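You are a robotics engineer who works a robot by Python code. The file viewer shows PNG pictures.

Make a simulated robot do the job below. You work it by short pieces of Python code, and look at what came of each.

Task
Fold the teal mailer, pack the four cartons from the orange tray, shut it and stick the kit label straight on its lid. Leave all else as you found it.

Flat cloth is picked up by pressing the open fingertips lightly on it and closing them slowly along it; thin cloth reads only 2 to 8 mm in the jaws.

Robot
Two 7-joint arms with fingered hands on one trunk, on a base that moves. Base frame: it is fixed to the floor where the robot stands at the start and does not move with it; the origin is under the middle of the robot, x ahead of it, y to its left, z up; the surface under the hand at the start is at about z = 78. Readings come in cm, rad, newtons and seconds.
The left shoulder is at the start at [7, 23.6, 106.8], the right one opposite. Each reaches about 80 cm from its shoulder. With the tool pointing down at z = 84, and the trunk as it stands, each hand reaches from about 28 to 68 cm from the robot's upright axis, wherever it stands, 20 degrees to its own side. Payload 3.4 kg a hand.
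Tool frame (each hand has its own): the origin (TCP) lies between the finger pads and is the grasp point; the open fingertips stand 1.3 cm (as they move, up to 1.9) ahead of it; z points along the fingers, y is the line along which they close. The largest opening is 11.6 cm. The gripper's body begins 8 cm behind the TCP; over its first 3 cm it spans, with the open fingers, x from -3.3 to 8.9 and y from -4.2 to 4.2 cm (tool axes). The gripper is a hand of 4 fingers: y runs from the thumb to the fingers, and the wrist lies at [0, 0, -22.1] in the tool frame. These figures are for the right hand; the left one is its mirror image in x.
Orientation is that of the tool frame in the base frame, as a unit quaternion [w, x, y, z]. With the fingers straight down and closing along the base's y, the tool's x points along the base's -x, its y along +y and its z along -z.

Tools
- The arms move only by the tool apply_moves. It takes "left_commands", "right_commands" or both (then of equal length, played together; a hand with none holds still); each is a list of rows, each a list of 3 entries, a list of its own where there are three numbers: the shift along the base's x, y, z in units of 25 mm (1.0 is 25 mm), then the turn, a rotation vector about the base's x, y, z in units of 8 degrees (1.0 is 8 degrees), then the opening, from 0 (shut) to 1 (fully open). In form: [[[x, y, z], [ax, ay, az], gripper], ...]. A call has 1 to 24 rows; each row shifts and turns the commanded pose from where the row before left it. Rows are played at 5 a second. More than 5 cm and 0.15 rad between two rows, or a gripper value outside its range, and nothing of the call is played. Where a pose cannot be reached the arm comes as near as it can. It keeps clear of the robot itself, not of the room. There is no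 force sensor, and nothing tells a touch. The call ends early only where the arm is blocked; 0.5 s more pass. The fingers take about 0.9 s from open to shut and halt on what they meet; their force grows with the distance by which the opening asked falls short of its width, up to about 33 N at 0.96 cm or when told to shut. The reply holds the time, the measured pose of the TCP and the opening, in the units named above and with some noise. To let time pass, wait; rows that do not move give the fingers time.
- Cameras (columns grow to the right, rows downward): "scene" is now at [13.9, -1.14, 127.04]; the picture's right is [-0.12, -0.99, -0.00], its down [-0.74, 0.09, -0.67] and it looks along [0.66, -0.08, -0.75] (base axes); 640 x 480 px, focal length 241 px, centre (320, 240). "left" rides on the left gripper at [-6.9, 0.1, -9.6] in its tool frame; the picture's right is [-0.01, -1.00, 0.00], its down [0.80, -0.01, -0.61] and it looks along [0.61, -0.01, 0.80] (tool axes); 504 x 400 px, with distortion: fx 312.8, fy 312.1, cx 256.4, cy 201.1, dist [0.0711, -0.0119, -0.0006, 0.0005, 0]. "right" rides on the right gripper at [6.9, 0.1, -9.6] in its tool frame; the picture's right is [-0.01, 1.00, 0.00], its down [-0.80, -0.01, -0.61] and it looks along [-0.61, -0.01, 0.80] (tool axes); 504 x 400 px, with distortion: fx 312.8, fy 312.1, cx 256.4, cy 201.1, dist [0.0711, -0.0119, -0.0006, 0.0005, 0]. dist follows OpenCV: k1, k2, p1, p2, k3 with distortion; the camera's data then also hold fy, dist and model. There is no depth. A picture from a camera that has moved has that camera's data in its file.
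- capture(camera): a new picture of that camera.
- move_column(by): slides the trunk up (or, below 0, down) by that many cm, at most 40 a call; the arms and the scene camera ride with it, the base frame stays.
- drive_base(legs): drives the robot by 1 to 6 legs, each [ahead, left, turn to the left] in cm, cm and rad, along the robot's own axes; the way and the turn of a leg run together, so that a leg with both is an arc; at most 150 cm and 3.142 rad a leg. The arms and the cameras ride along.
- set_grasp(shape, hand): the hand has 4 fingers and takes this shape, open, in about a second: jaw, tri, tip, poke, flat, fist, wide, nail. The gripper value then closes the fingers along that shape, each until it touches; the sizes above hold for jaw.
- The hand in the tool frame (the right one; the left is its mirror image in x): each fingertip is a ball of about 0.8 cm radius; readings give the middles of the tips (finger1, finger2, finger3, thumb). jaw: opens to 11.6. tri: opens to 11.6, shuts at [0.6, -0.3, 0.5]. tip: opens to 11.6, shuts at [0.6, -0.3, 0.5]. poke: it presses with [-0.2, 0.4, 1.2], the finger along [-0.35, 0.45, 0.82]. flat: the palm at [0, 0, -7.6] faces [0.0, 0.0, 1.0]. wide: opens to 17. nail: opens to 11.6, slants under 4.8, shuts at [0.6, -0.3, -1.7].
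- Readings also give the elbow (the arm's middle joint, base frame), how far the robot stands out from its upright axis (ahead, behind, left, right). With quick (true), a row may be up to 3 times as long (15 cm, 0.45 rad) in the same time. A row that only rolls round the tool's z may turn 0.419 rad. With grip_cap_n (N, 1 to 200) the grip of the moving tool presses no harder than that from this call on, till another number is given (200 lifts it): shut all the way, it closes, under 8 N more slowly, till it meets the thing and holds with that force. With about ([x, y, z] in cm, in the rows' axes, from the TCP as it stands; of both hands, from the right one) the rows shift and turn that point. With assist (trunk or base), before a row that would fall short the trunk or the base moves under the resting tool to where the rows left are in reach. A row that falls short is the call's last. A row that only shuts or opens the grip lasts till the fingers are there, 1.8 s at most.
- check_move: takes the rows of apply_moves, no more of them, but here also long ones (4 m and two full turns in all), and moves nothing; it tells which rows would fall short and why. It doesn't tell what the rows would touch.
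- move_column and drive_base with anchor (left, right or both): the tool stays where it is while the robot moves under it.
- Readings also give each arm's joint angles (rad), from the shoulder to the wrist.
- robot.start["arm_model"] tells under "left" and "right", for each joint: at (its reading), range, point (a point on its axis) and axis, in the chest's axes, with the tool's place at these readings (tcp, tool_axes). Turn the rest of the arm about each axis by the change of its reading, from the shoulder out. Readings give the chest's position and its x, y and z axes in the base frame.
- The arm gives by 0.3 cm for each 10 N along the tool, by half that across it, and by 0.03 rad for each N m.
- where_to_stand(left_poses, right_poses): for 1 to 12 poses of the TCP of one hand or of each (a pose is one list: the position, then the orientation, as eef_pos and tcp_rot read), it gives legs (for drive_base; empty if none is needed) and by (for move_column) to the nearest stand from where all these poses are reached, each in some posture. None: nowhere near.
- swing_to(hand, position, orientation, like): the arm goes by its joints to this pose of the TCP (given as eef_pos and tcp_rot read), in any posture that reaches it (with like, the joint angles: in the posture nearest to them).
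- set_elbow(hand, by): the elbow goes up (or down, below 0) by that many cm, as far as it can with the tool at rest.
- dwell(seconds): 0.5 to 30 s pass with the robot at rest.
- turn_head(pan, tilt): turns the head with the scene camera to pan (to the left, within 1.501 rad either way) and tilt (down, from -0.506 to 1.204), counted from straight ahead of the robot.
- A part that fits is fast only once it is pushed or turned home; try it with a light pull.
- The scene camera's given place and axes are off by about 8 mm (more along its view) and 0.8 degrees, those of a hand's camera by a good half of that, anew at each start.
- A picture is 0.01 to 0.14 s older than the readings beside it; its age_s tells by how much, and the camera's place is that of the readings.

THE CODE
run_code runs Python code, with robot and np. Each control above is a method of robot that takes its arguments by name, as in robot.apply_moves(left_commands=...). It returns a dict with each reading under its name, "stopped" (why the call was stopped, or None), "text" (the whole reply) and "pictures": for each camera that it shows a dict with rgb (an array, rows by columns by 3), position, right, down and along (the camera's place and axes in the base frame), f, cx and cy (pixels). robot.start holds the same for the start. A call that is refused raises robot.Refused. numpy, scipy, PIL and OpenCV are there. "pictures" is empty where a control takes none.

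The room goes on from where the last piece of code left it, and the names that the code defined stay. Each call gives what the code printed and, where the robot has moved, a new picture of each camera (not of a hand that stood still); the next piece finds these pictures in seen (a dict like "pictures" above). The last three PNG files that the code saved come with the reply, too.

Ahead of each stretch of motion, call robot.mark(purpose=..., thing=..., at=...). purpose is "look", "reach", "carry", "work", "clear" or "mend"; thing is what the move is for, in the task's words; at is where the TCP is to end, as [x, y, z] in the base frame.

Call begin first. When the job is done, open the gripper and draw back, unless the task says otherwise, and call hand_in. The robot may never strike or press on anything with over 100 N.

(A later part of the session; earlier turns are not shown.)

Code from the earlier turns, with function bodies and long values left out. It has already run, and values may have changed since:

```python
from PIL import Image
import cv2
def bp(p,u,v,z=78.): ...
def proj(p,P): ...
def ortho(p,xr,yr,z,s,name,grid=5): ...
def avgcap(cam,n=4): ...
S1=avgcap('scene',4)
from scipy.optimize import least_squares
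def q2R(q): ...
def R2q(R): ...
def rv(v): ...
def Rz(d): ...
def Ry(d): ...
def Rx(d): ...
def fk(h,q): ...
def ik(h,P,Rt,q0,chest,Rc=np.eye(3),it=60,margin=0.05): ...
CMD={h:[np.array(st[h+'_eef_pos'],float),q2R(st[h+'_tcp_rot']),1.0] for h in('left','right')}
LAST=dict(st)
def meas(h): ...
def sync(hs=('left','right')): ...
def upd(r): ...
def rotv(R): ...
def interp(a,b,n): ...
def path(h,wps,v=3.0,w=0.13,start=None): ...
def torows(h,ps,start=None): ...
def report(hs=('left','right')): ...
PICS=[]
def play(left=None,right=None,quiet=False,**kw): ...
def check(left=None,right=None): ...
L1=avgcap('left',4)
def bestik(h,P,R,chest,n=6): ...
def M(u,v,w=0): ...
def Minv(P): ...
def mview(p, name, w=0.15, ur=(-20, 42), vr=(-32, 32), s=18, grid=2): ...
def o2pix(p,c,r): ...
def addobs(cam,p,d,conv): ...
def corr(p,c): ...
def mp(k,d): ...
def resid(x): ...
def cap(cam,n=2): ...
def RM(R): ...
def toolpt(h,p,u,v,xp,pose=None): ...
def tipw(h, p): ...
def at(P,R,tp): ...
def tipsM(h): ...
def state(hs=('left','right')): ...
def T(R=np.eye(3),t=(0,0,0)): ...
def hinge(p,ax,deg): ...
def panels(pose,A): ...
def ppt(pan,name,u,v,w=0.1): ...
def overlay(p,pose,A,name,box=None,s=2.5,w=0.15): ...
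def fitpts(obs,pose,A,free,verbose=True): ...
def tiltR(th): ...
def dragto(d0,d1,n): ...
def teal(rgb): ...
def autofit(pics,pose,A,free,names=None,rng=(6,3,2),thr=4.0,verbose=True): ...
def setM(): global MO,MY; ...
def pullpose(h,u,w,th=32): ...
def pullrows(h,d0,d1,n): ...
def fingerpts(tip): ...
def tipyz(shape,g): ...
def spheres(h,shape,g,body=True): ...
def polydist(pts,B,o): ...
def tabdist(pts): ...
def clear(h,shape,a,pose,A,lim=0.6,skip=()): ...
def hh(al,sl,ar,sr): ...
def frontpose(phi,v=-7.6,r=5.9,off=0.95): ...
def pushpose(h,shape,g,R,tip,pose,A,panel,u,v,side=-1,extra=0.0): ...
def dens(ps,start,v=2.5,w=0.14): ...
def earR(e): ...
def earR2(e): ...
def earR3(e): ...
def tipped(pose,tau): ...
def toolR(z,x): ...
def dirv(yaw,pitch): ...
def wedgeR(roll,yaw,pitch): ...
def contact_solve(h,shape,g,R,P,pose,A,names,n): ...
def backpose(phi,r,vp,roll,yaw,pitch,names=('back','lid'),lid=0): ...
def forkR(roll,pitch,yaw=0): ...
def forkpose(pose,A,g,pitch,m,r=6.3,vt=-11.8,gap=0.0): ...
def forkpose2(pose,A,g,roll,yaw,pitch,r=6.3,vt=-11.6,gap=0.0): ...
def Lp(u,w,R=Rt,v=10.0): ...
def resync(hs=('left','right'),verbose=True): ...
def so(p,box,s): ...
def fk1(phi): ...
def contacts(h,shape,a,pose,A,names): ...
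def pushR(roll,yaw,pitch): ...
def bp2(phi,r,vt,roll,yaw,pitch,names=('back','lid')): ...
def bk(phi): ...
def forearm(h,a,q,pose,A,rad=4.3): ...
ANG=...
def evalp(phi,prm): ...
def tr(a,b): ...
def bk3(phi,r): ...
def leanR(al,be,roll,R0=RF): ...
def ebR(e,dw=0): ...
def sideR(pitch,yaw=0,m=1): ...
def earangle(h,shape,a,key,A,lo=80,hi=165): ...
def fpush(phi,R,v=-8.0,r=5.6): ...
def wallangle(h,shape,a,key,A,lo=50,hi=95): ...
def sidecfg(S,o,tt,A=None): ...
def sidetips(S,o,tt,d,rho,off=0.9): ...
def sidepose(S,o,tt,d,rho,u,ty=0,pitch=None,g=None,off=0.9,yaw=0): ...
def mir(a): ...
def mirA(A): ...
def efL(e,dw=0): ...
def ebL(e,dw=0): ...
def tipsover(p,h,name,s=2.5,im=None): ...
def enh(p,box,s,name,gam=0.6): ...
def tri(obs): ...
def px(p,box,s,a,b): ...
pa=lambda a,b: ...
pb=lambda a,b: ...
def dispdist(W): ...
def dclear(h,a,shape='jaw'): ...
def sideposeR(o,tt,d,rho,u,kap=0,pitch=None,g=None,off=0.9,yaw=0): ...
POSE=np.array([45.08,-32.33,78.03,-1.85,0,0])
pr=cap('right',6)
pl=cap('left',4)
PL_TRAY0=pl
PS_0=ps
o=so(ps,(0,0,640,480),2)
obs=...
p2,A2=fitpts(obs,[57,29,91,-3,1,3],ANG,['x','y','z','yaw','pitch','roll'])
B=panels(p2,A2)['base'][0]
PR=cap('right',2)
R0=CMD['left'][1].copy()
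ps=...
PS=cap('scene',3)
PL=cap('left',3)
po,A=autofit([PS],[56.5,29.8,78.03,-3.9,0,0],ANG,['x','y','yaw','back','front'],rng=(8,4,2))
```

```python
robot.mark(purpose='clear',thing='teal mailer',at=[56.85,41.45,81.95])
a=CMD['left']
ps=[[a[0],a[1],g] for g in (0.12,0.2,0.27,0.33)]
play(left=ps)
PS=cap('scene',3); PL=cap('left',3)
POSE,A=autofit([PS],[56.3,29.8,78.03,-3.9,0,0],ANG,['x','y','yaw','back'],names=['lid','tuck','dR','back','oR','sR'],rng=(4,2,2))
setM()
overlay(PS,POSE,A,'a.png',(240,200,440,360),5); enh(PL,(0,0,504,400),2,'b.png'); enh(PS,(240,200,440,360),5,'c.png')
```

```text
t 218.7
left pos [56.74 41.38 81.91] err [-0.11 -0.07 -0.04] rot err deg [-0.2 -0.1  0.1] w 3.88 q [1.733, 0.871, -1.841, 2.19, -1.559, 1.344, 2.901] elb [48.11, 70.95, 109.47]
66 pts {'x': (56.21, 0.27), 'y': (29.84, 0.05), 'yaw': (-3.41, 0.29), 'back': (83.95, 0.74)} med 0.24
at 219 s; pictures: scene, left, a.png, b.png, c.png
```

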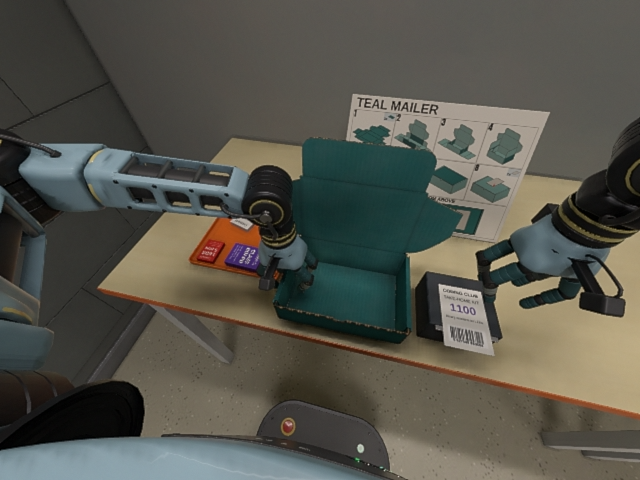

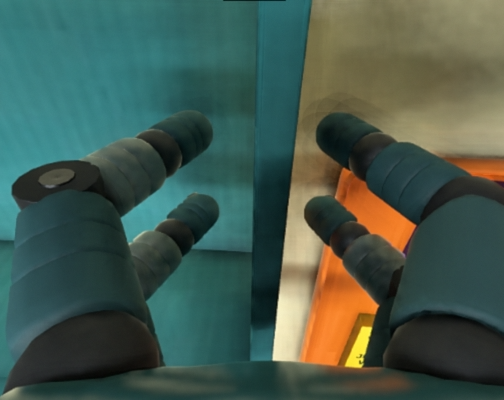

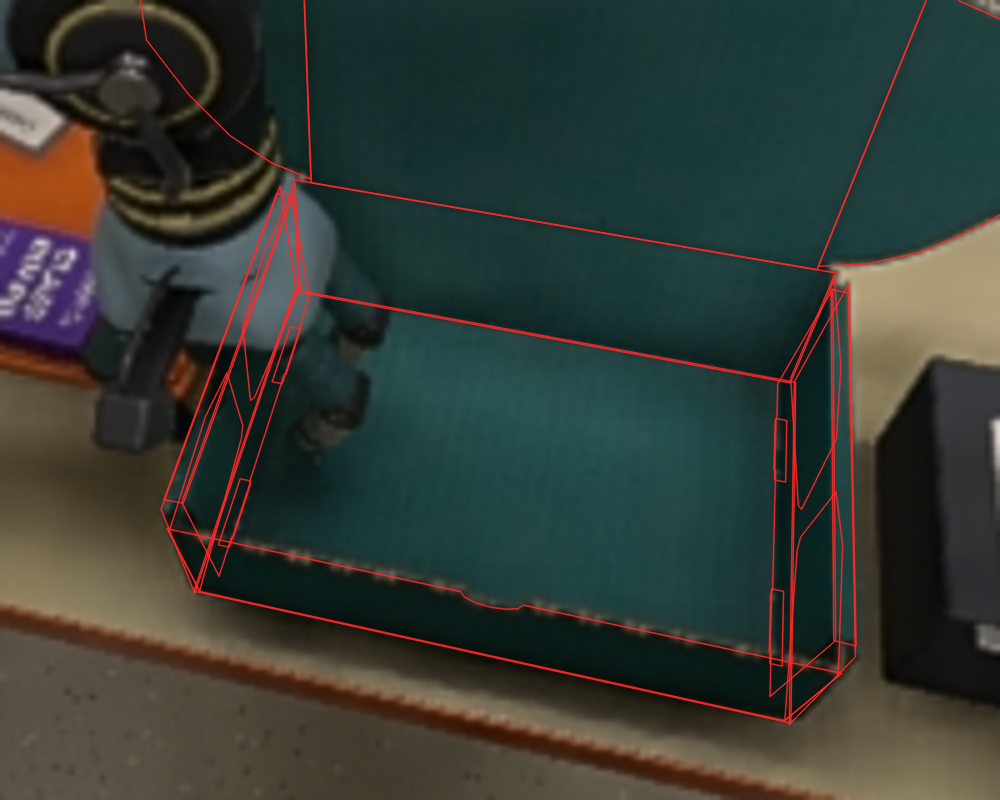

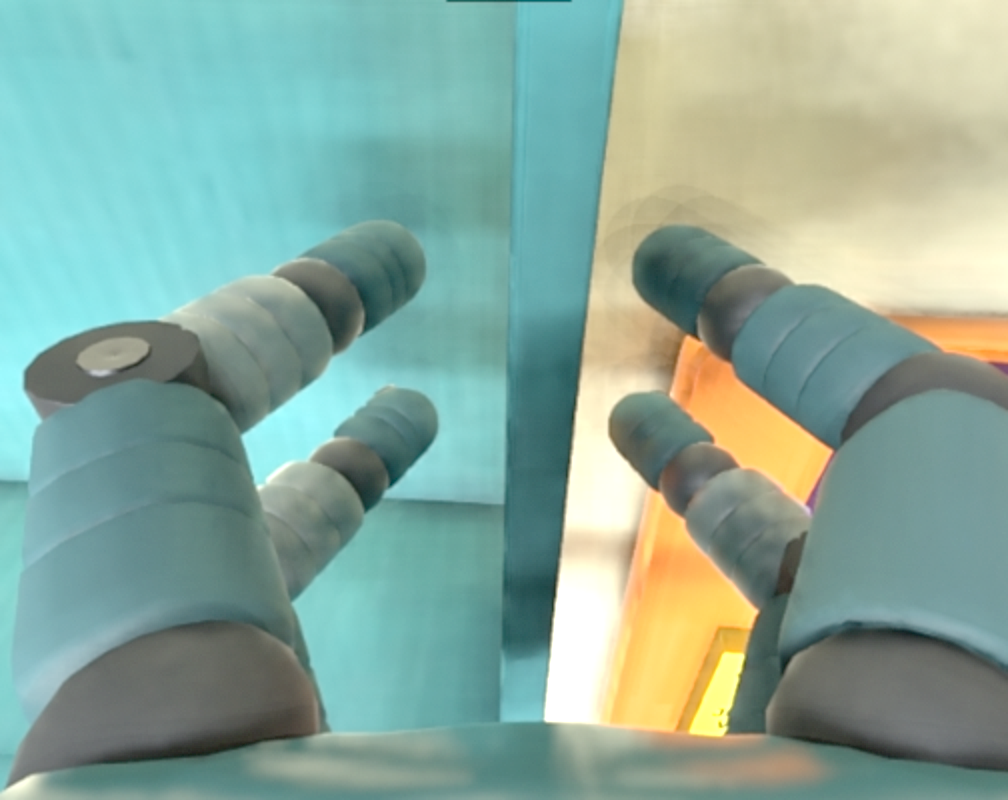

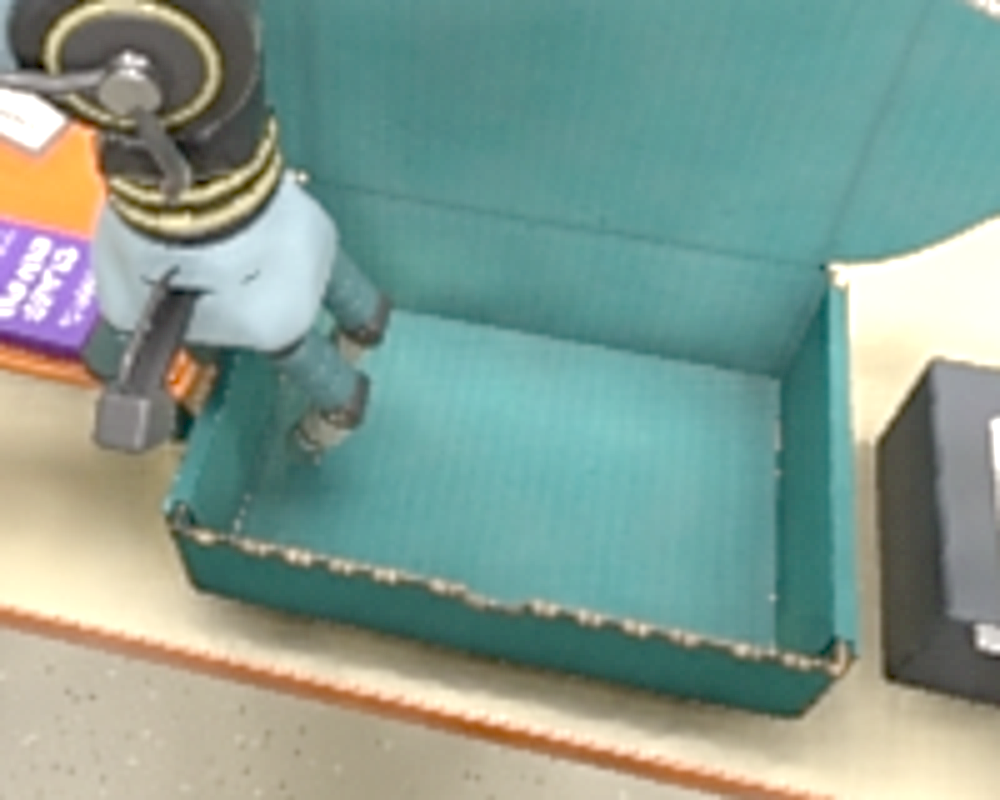

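```python
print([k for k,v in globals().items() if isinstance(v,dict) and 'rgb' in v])
enh(PL_TRAY0,(0,0,504,400),2.5,'a.png',0.8); enh(PS_0,(0,0,640,480),2,'b.png',0.8); enh(PS,(330,80,560,250),5,'c.png',0.9)
print(PL_TRAY0['position'],PS_0['position'])
```

```text
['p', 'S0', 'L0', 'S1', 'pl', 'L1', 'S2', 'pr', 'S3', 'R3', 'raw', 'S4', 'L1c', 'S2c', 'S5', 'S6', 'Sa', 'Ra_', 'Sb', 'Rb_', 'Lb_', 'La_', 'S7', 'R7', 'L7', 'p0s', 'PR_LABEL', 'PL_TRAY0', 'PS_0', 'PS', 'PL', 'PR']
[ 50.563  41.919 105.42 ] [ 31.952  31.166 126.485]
at 219 s; pictures: a.png, b.png, c.png
```

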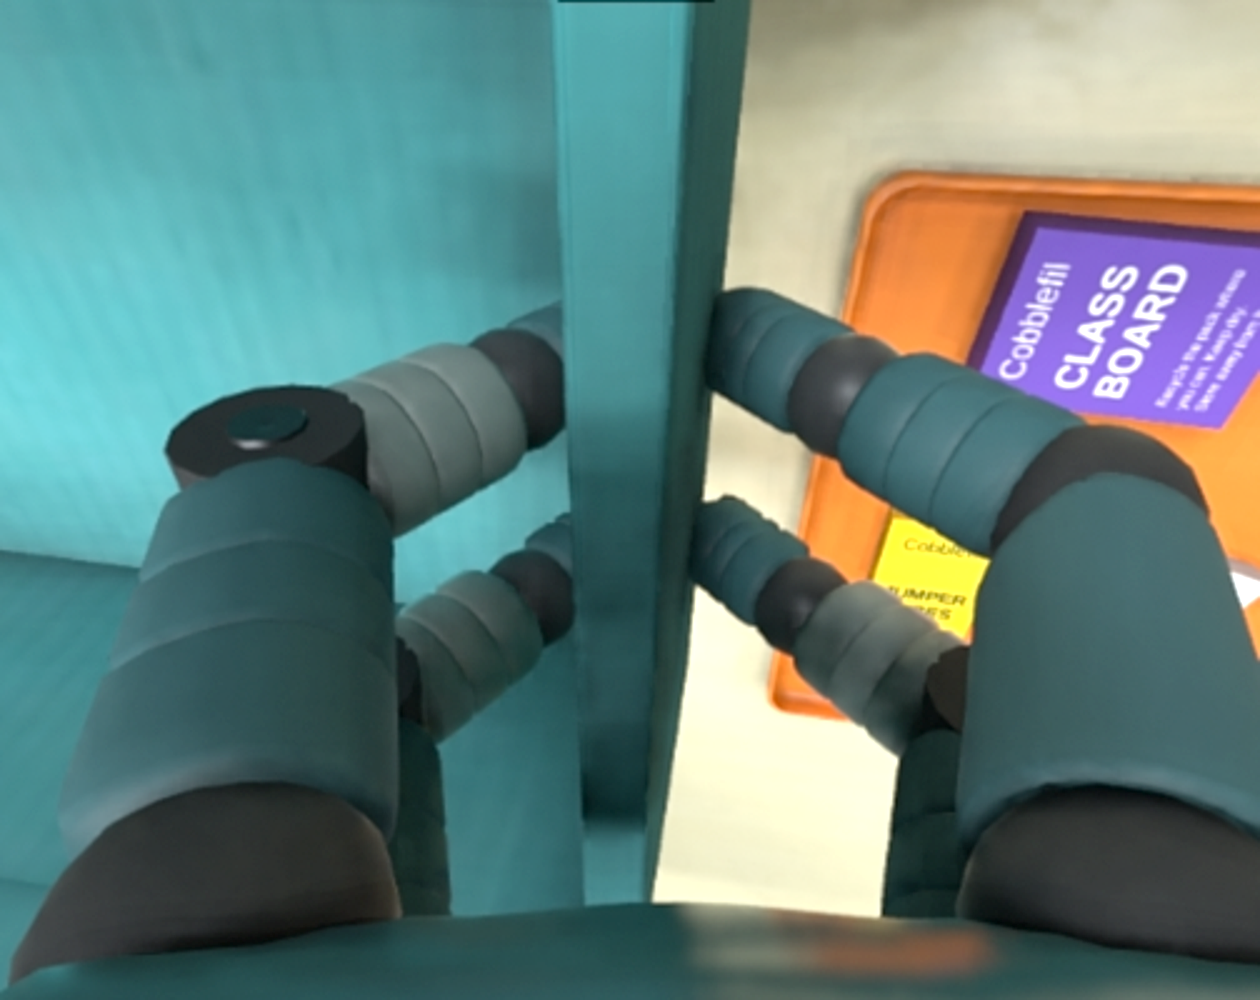

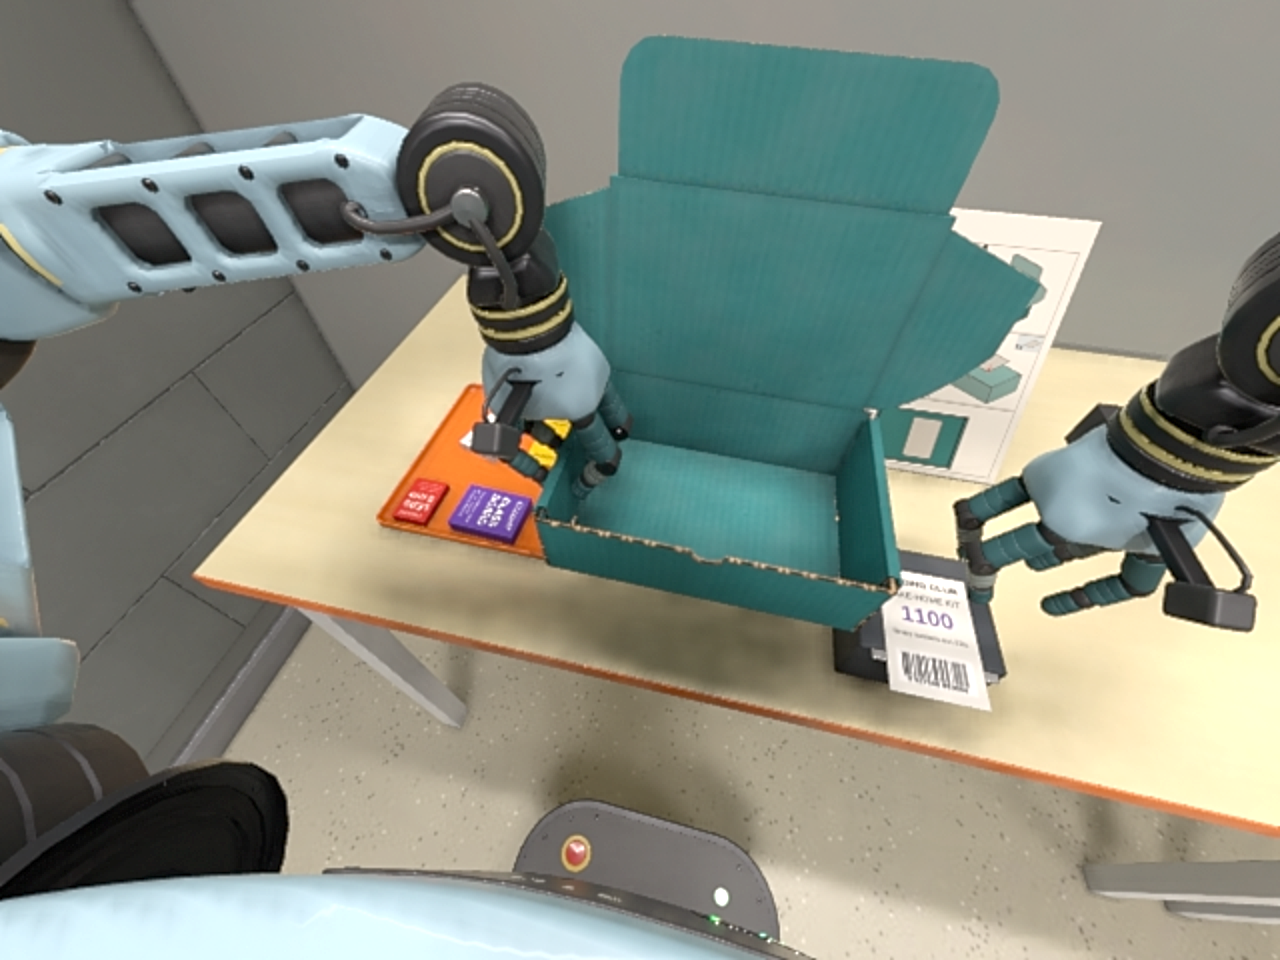

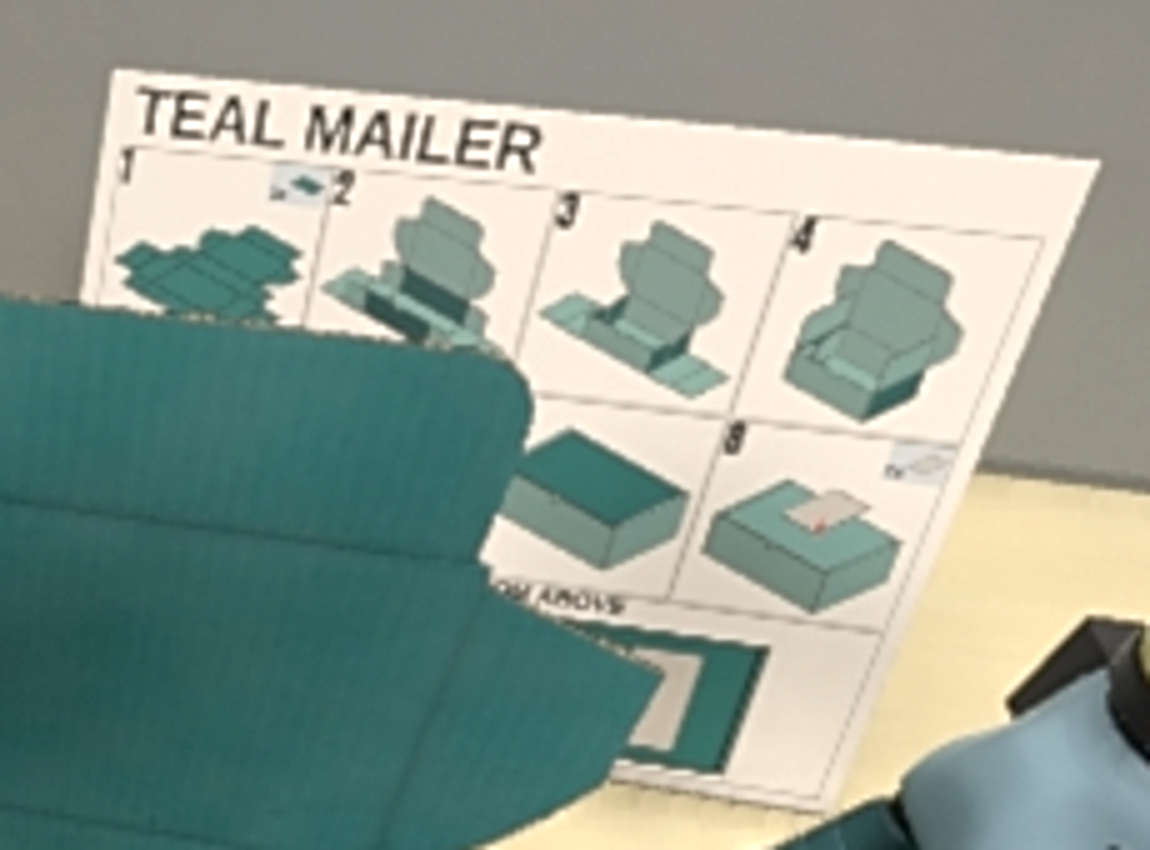

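```python
ims=[]
for n in ['S0','S1','S2','S3','S4','S5','S6','Sa','Sb','S7','p0s','L0','L1','R3','R7','L7','La_','Lb_','Ra_','Rb_']:
    p=globals()[n]; im=np.array(Image.fromarray(p['rgb']).resize((320,240))); cv2.putText(im,n,(5,20),0,0.7,(255,255,0),2); ims.append(im)
Image.fromarray(np.vstack([np.hstack(ims[i:i+5]) for i in range(0,20,5)])).save('a.png')
print(len(PICS))
```

```text
67
at 219 s; pictures: a.png
```

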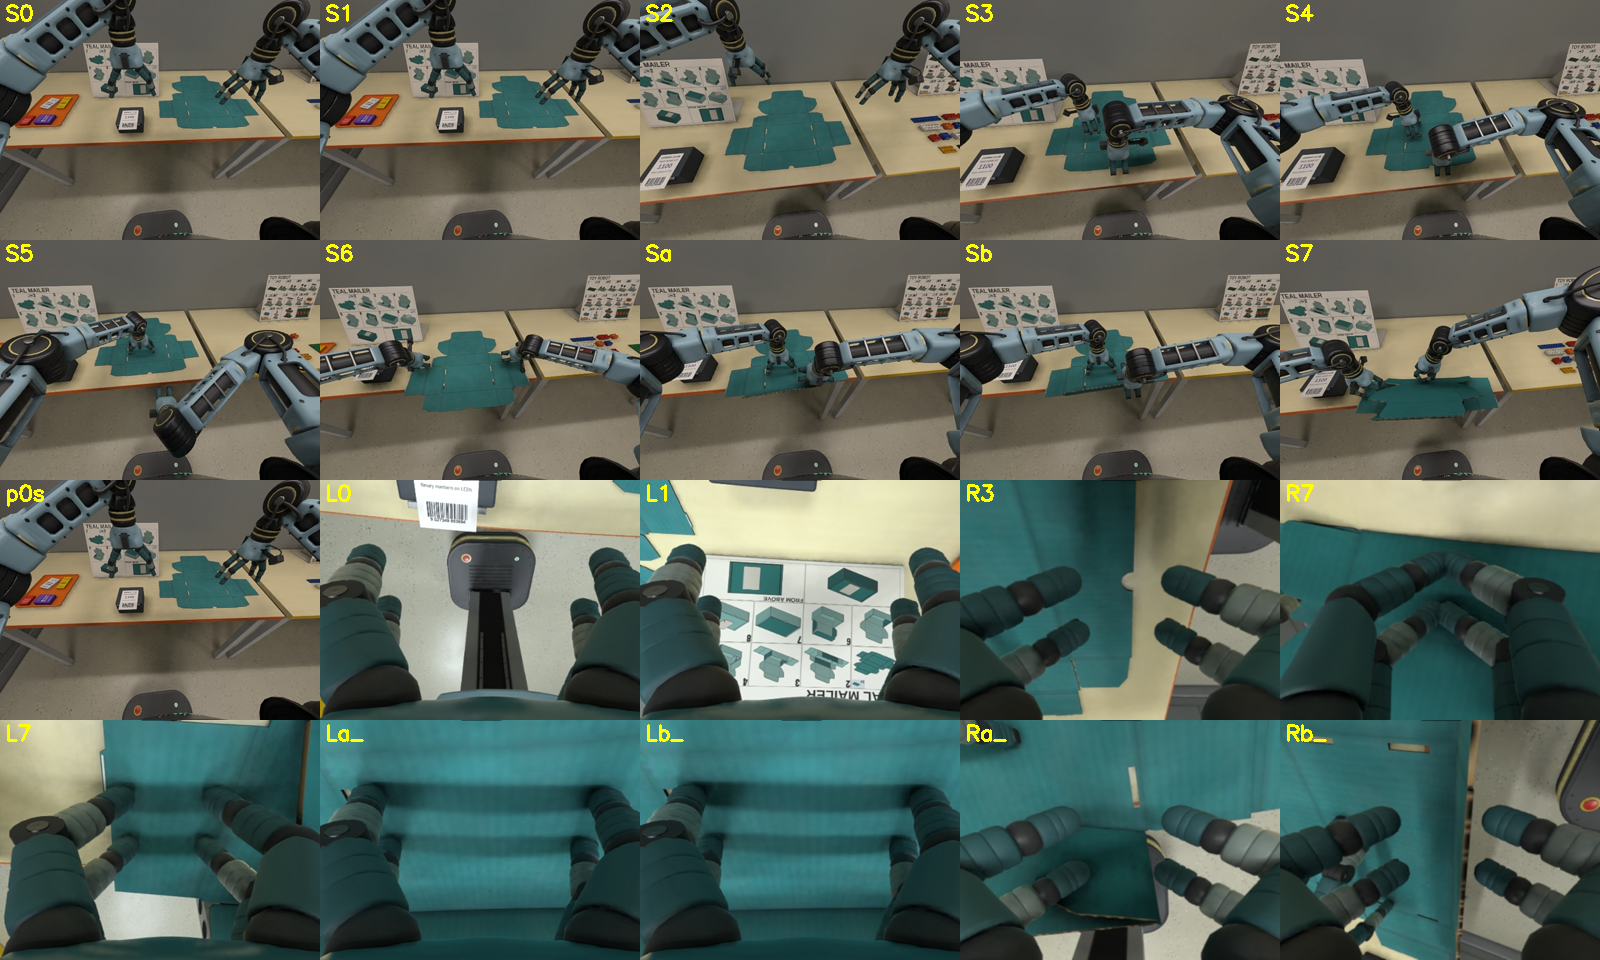

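```python
Image.fromarray(L1['rgb'][::-1,::-1].copy()).crop((60,0,440,300)).resize((1330,1050),Image.BICUBIC).save('a.png')
enh(S1,(10,170,180,270),7,'b.png',0.8)
```

```text
at 219 s; pictures: a.png, b.png
```

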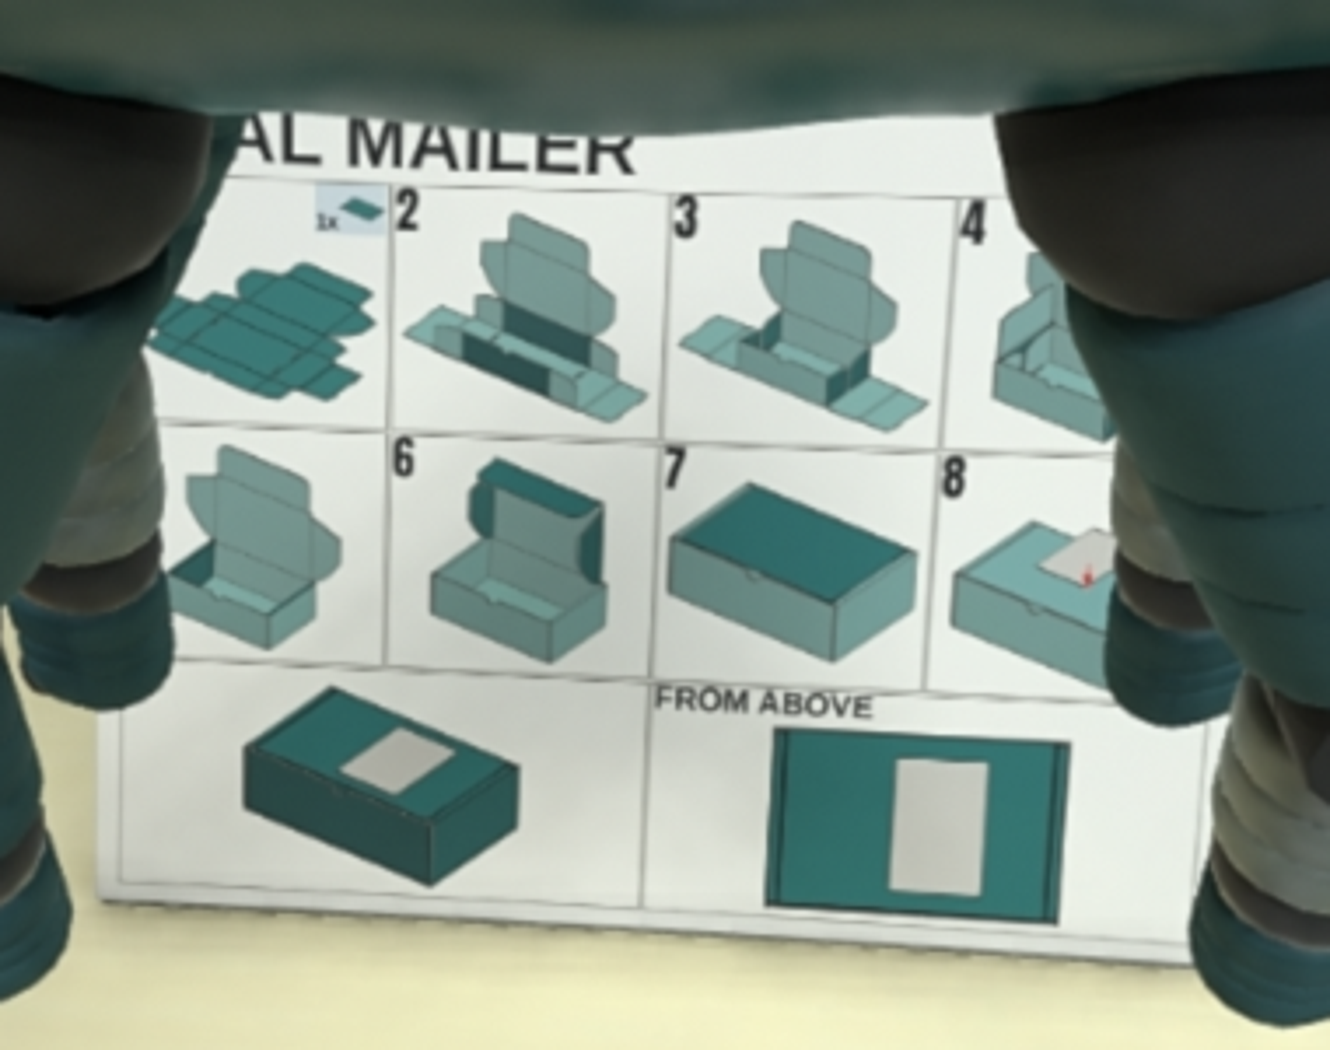

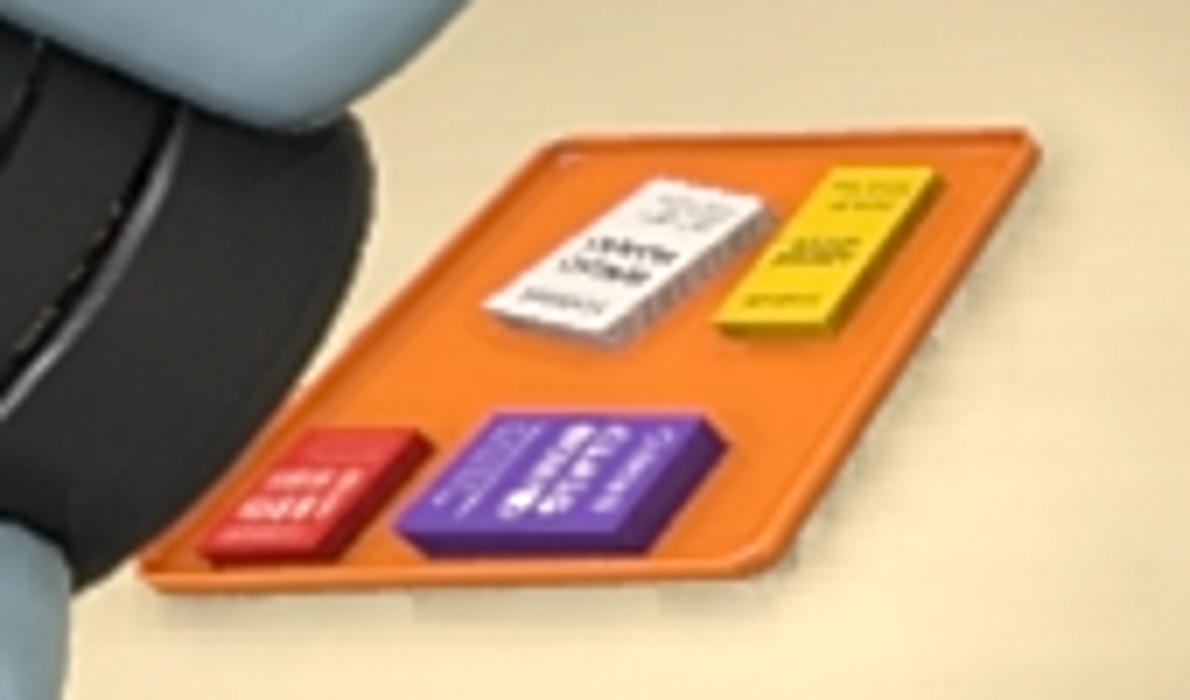

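```python
Rnear=mir([M(0,0,0),leanR(0,0,180),0])[1]; print(Rnear.round(2))
robot.mark(purpose='reach',thing='cartons on the orange tray',at=[60,56,94])
a=CMD['left']
ps=path('left',[([56.7,41.5,89.0],Rnear,0.33,2.5),([57.0,46,92.5],Rnear,0.6,3.0),([60,56,94],Rnear,0.95,3.2)])
for q in ps: print(q[0].round(1),clear('left','jaw',q,POSE,ANG,1.2))
check(left=ps)
play(left=ps)
PS=cap('scene',3); PL=cap('left',3); PL_T1=PL; PS_T1=PS
enh(PL,(0,0,504,400),2.5,'a.png',0.8); enh(PS,(150,120,470,360),3.5,'b.png',0.8)
```

```text
[[ 1.   -0.06  0.  ]
 [-0.06 -1.    0.  ]
 [ 0.    0.   -1.  ]]
[56.8 41.5 84.3] {}
[56.8 41.5 86.6] {'oL': (1.19, 'f--_0'), 'sL': (1.19, 'f--_0')}
[56.7 41.5 89. ] {}
[56.8 43.8 90.8] {}
[57.  46.  92.5] {}
[57.8 48.5 92.9] {}
[58.5 51.  93.2] {}
[59.2 53.5 93.6] {}
[60. 56. 94.] {}
left 9 rows: every row is in reach
left fingertips at the last pose, as now bent (base frame): [[57.9, 53.4, 93.6], [61.7, 53.2, 93.7], [62.0, 58.5, 93.7], [58.2, 58.8, 93.6]]
t 221.9
left pos [59.86 55.85 94.01] err [-0.14 -0.15  0.01] rot err deg [-0.1  0.   0.2] w 11.02 q [1.915, 1.267, -1.648, 2.098, -1.354, 1.733, 2.435] elb [39.13, 78.14, 110.82]
at 222 s; pictures: scene, left, a.png, b.png
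```

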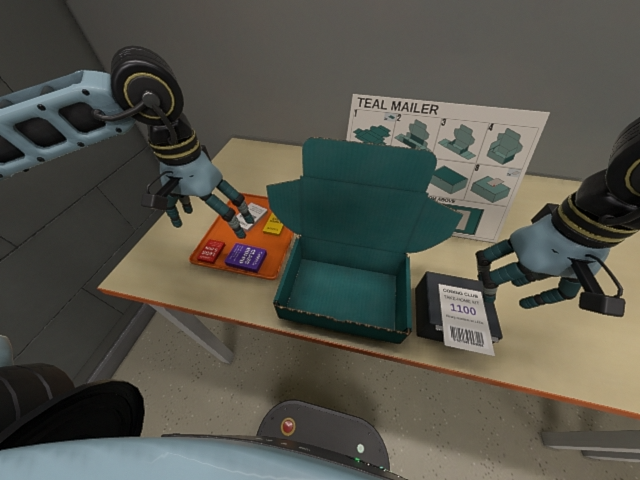

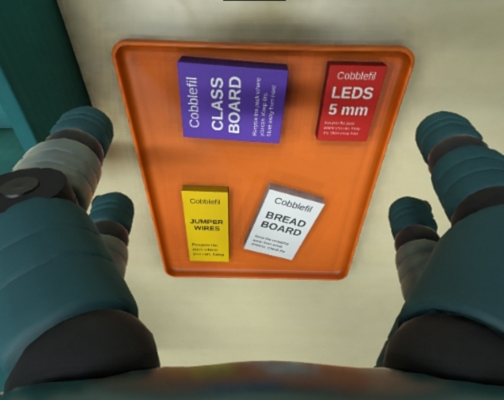

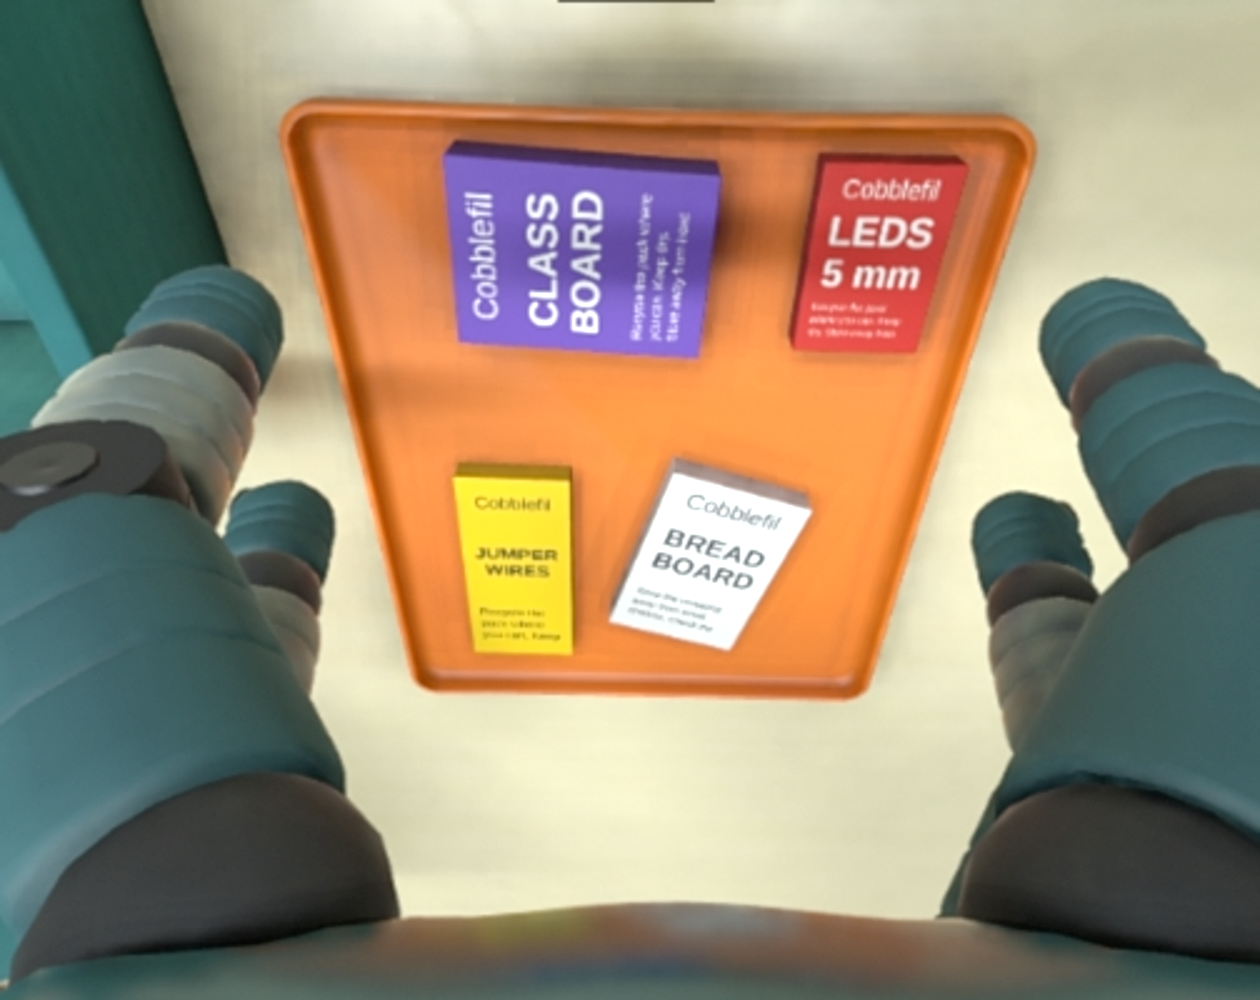

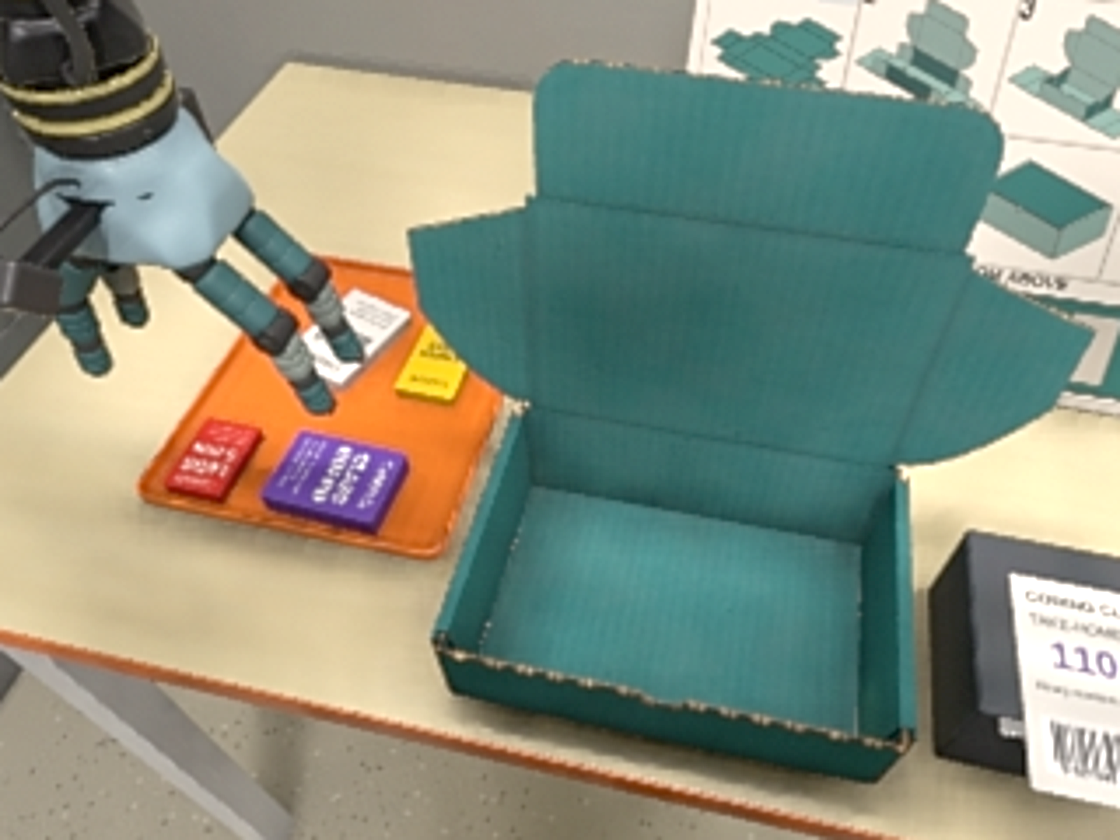

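```python
bL=(0,0,504,400); bS=(150,120,470,360)
def L_(a,b): return px(PL_T1,bL,2.5,a,b)
def S_(a,b): return px(PS_T1,bS,3.5,a,b)
# corner keys: (sx,sy,top) sx=-1 near,+1 far ; sy=-1 right, +1 left
OBS={'purple':[((-1,-1,1),L_(444,156)),((-1,1,1),L_(720,176)),((1,1,1),L_(697,357)),((1,-1,1),L_(459,342)),((-1,-1,0),L_(456,141)),((-1,1,0),L_(715,160)),
               ((-1,1,1),S_(261,497)),((-1,-1,1),S_(377,517)),((1,-1,1),S_(406,451)),((1,1,1),S_(299,432)),((-1,-1,0),S_(377,533))],
     'red':[((-1,-1,1),L_(820,160)),((-1,1,1),L_(968,164)),((1,1,1),L_(917,352)),((1,-1,1),L_(796,350)),((-1,-1,0),L_(819,153)),((-1,1,0),L_(958,156)),((1,-1,0),L_(790,340)),
            ((-1,1,1),S_(165,484)),((-1,-1,1),S_(216,493)),((1,-1,1),S_(257,425)),((1,1,1),S_(208,419))],
     'yellow':[((-1,-1,1),L_(454,476)),((-1,1,1),L_(571,479)),((1,1,1),L_(573,654)),((1,-1,1),L_(476,652)),((-1,-1,0),L_(458,463)),((-1,1,0),L_(570,466)),((-1,1,1),S_(395,389)),((-1,-1,1),S_(452,398))],
     'white':[((-1,-1,1),L_(674,473)),((-1,1,1),L_(810,508)),((1,1,1),L_(730,649)),((1,-1,1),L_(611,621)),((-1,-1,0),L_(676,458)),((-1,1,0),L_(806,493)),((1,1,1),S_(354,290)),((1,-1,1),S_(409,310))]}
ZT=78.3
def cpt(c,k,z0=None):
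    z0=ZT if z0 is None else z0
    return np.r_[c[:2],z0]+Rz(c[2])@np.array([k[0]*c[3]/2,k[1]*c[4]/2,k[2]*c[5]])
CART={}
for n,ob in OBS.items():
    def f(z): return np.concatenate([(proj(o[0],cpt(z,k,z[6]))[0]-o[1:])*(1 if o[0] is PL_T1 else 0.7) for k,o in ob]+[[(z[6]-ZT)*5]])
    s=least_squares(f,[68,57,0,7,6,2,ZT]); CART[n]=s.x; print(n,s.x.round(2),'res',np.abs(s.fun).max().round(2))
print('tray corners',[bp(*L_(a,b),79.3).round(1) for a,b in [(275,95),(1042,115),(868,702),(415,692)]])
print([tri([L_(*a),S_(*b)]) for a,b in [((290,105),(438,553)),((1028,122),(141,497))]])
ortho(PL_T1,(55,90),(42,72),79.8,30,'a.png',2)
POSE,A=autofit([PS_T1,PL_T1],POSE,ANG,['x','y','yaw','back'],names=['lid','tuck','dR','dL','back','oR','sR','oL','sL'],rng=(3,2,2)); setM()
```

```text
purple [61.78 53.54 -6.16  5.68  7.87  1.84 78.37] res 1.38
red [62.49 62.76 -3.54  6.02  4.18  0.94 78.45] res 1.4
yellow [75.42 49.55 -4.77 10.06  4.48  0.92 78.34] res 0.75
white [ 75.34  57.49 -20.26   8.62   5.67   1.04  78.35] res 1.15
tray corners [array([57.1, 45.4, 79.3]), array([58.5, 66.8, 79.3]), array([84.5, 65.4, 79.3]), array([82.9, 43.5, 79.3])]
[(array([57.551, 45.469, 79.034]), [[-0.8, 3.2], [-0.6, 0.8]]), (array([58.798, 66.558, 78.959]), [[-1.2, 0.9], [-0.4, 0.1]])]
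107 pts {'x': (56.18, 0.17), 'y': (29.8, 0.04), 'yaw': (-3.27, 0.18), 'back': (83.88, 0.56)} med 0.28
at 222 s; pictures: a.png
```

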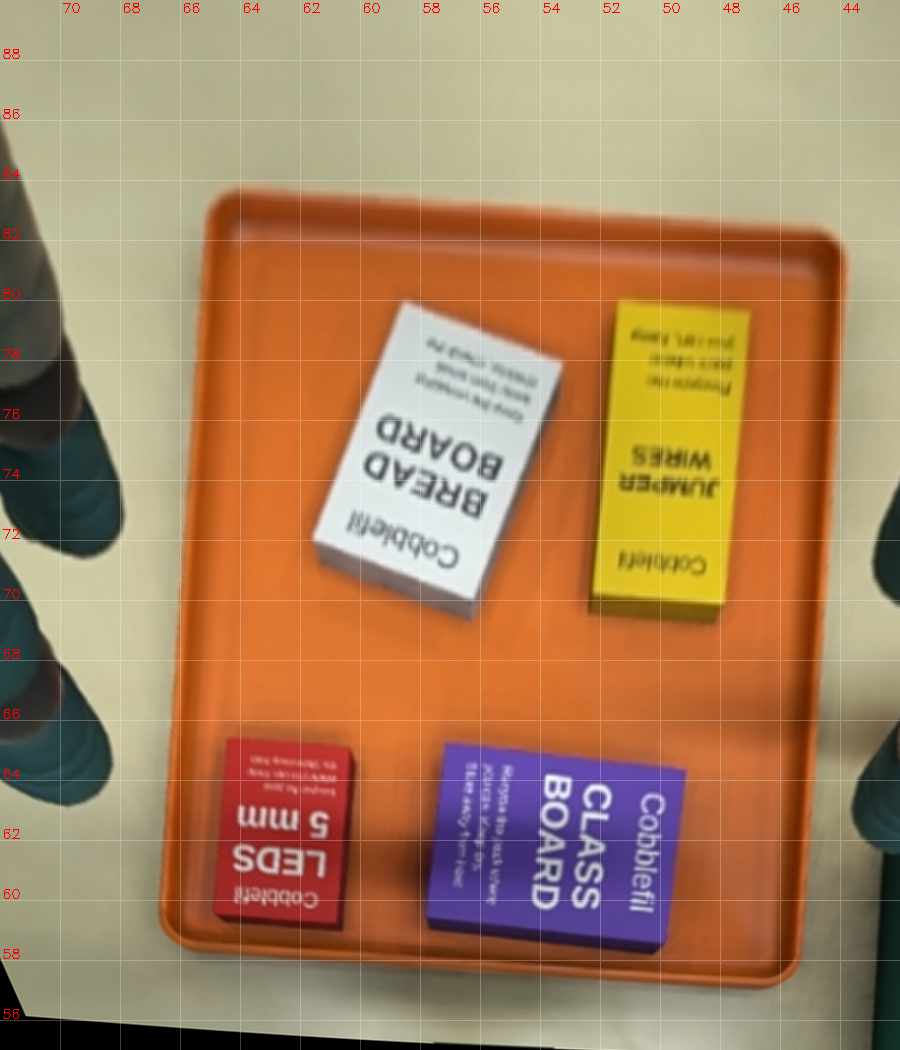

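```python
def Rdown(yaw): return Rz(yaw)@np.diag([1.,-1,-1])   # left hand, camera near at yaw 0
def showclear(ps,h='left',lim=1.5,shape='jaw',A=None):
    for q in ps: print(q[0].round(1),round(q[2],2),clear(h,shape,q,POSE,A or ANG,lim))
c=CART['yellow']; gp=np.r_[c[:2],0]+Rz(c[2])@[-0.4,0,0]; Ry_=Rdown(c[2]); g=(c[4]+0.9)/11.6
ps=path('left',[([68,56.5,91],Rdown(-4),0.7,3.2),([73,54,87.5],Ry_,g,2.6),([gp[0],gp[1],83.5],Ry_,g,2.0)])
showclear(ps+[[np.r_[gp[:2],79.7],Ry_,g]]); check(left=ps+[[np.r_[gp[:2],79.7],Ry_,g]])
q=LAST['left_joint angles']
for a in ps: q,e,d=forearm('left',a,q,POSE,ANG); print(e,d,end='; ')
```

```text
[62.7 56.2 93. ] 0.87 {}
[65.3 56.3 92. ] 0.78 {}
[68.  56.5 91. ] 0.7 {}
[69.7 55.7 89.8] 0.62 {}
[71.3 54.8 88.7] 0.54 {}
[73.  54.  87.5] 0.46 {}
[73.5 52.9 86.5] 0.46 {}
[74.  51.8 85.5] 0.46 {}
[74.5 50.7 84.5] 0.46 {}
[75.  49.6 83.5] 0.46 {'dL': (0.93, 'cam')}
[75.  49.6 79.7] 0.46 {'table': (0.35, 'f++_0')}
left 11 rows: every row is in reach
left fingertips at the last pose, as now bent (base frame): [[72.5, 43.5, 79.2], [76.3, 43.0, 79.2], [77.4, 55.8, 79.2], [73.6, 56.0, 79.3]]
0.0 15.1; 0.0 14.3; 0.0 13.7; 0.0 12.5; 0.0 11.5; 0.0 10.7; 0.0 9.6; 0.0 8.5; 0.0 7.4; 0.0 6.5;
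at 222 s; pictures: scene
```

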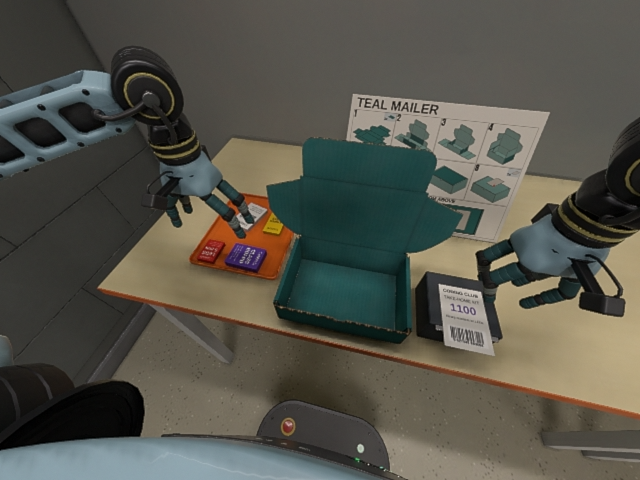

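```python
robot.mark(purpose='reach',thing='yellow carton',at=[gp[0],gp[1],79.7])
ps=path('left',[([68,56.5,91],Rdown(-4),0.7,3.2),([73,54,87],Ry_,g,2.8),([gp[0],gp[1]+0.1,82.3],Ry_,g,1.9)])
play(left=ps)
PL=cap('left',3); PL_T2=PL
def cover(p,names,name,box=None,s=2.5,C=None,im=None):
    H,W=p['rgb'].shape[:2]; box=box or (0,0,W,H); C=C or CART
    im=np.array(Image.fromarray(p['rgb']).crop(box).resize((int((box[2]-box[0])*s),int((box[3]-box[1])*s)),Image.BICUBIC))
    for n in names:
        c=C[n]; ks=[(-1,-1),(-1,1),(1,1),(1,-1)]
        E=[((*ks[i],t),(*ks[(i+1)%4],t)) for i in range(4) for t in(1,)]+[((*k,0),(*k,1)) for k in ks]+[((-1,-1,0),(-1,1,0))]
        for a,b in E:
            uv=(proj(p,np.linspace(cpt(c,a,c[6]),cpt(c,b,c[6]),8))-box[:2]+0.5)*s-0.5
            if np.isfinite(uv).all() and np.abs(uv).max()<5000: cv2.polylines(im,[np.round(uv*8).astype(np.int32)],False,(0,0,255),1,cv2.LINE_AA,3)
    Image.fromarray(im).save(name)
cover(PL,['yellow','white'],'a.png')
```

```text
t 224.4
left pos [75.12 49.59 82.44] err [ 0.1  -0.09  0.14] rot err deg [-0.  -0.1  0.2] w 5.31 q [1.663, 0.724, -1.777, 1.408, -1.482, 1.436, 2.236] elb [50.6, 67.75, 108.23]
at 224 s; pictures: scene, left, a.png
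```

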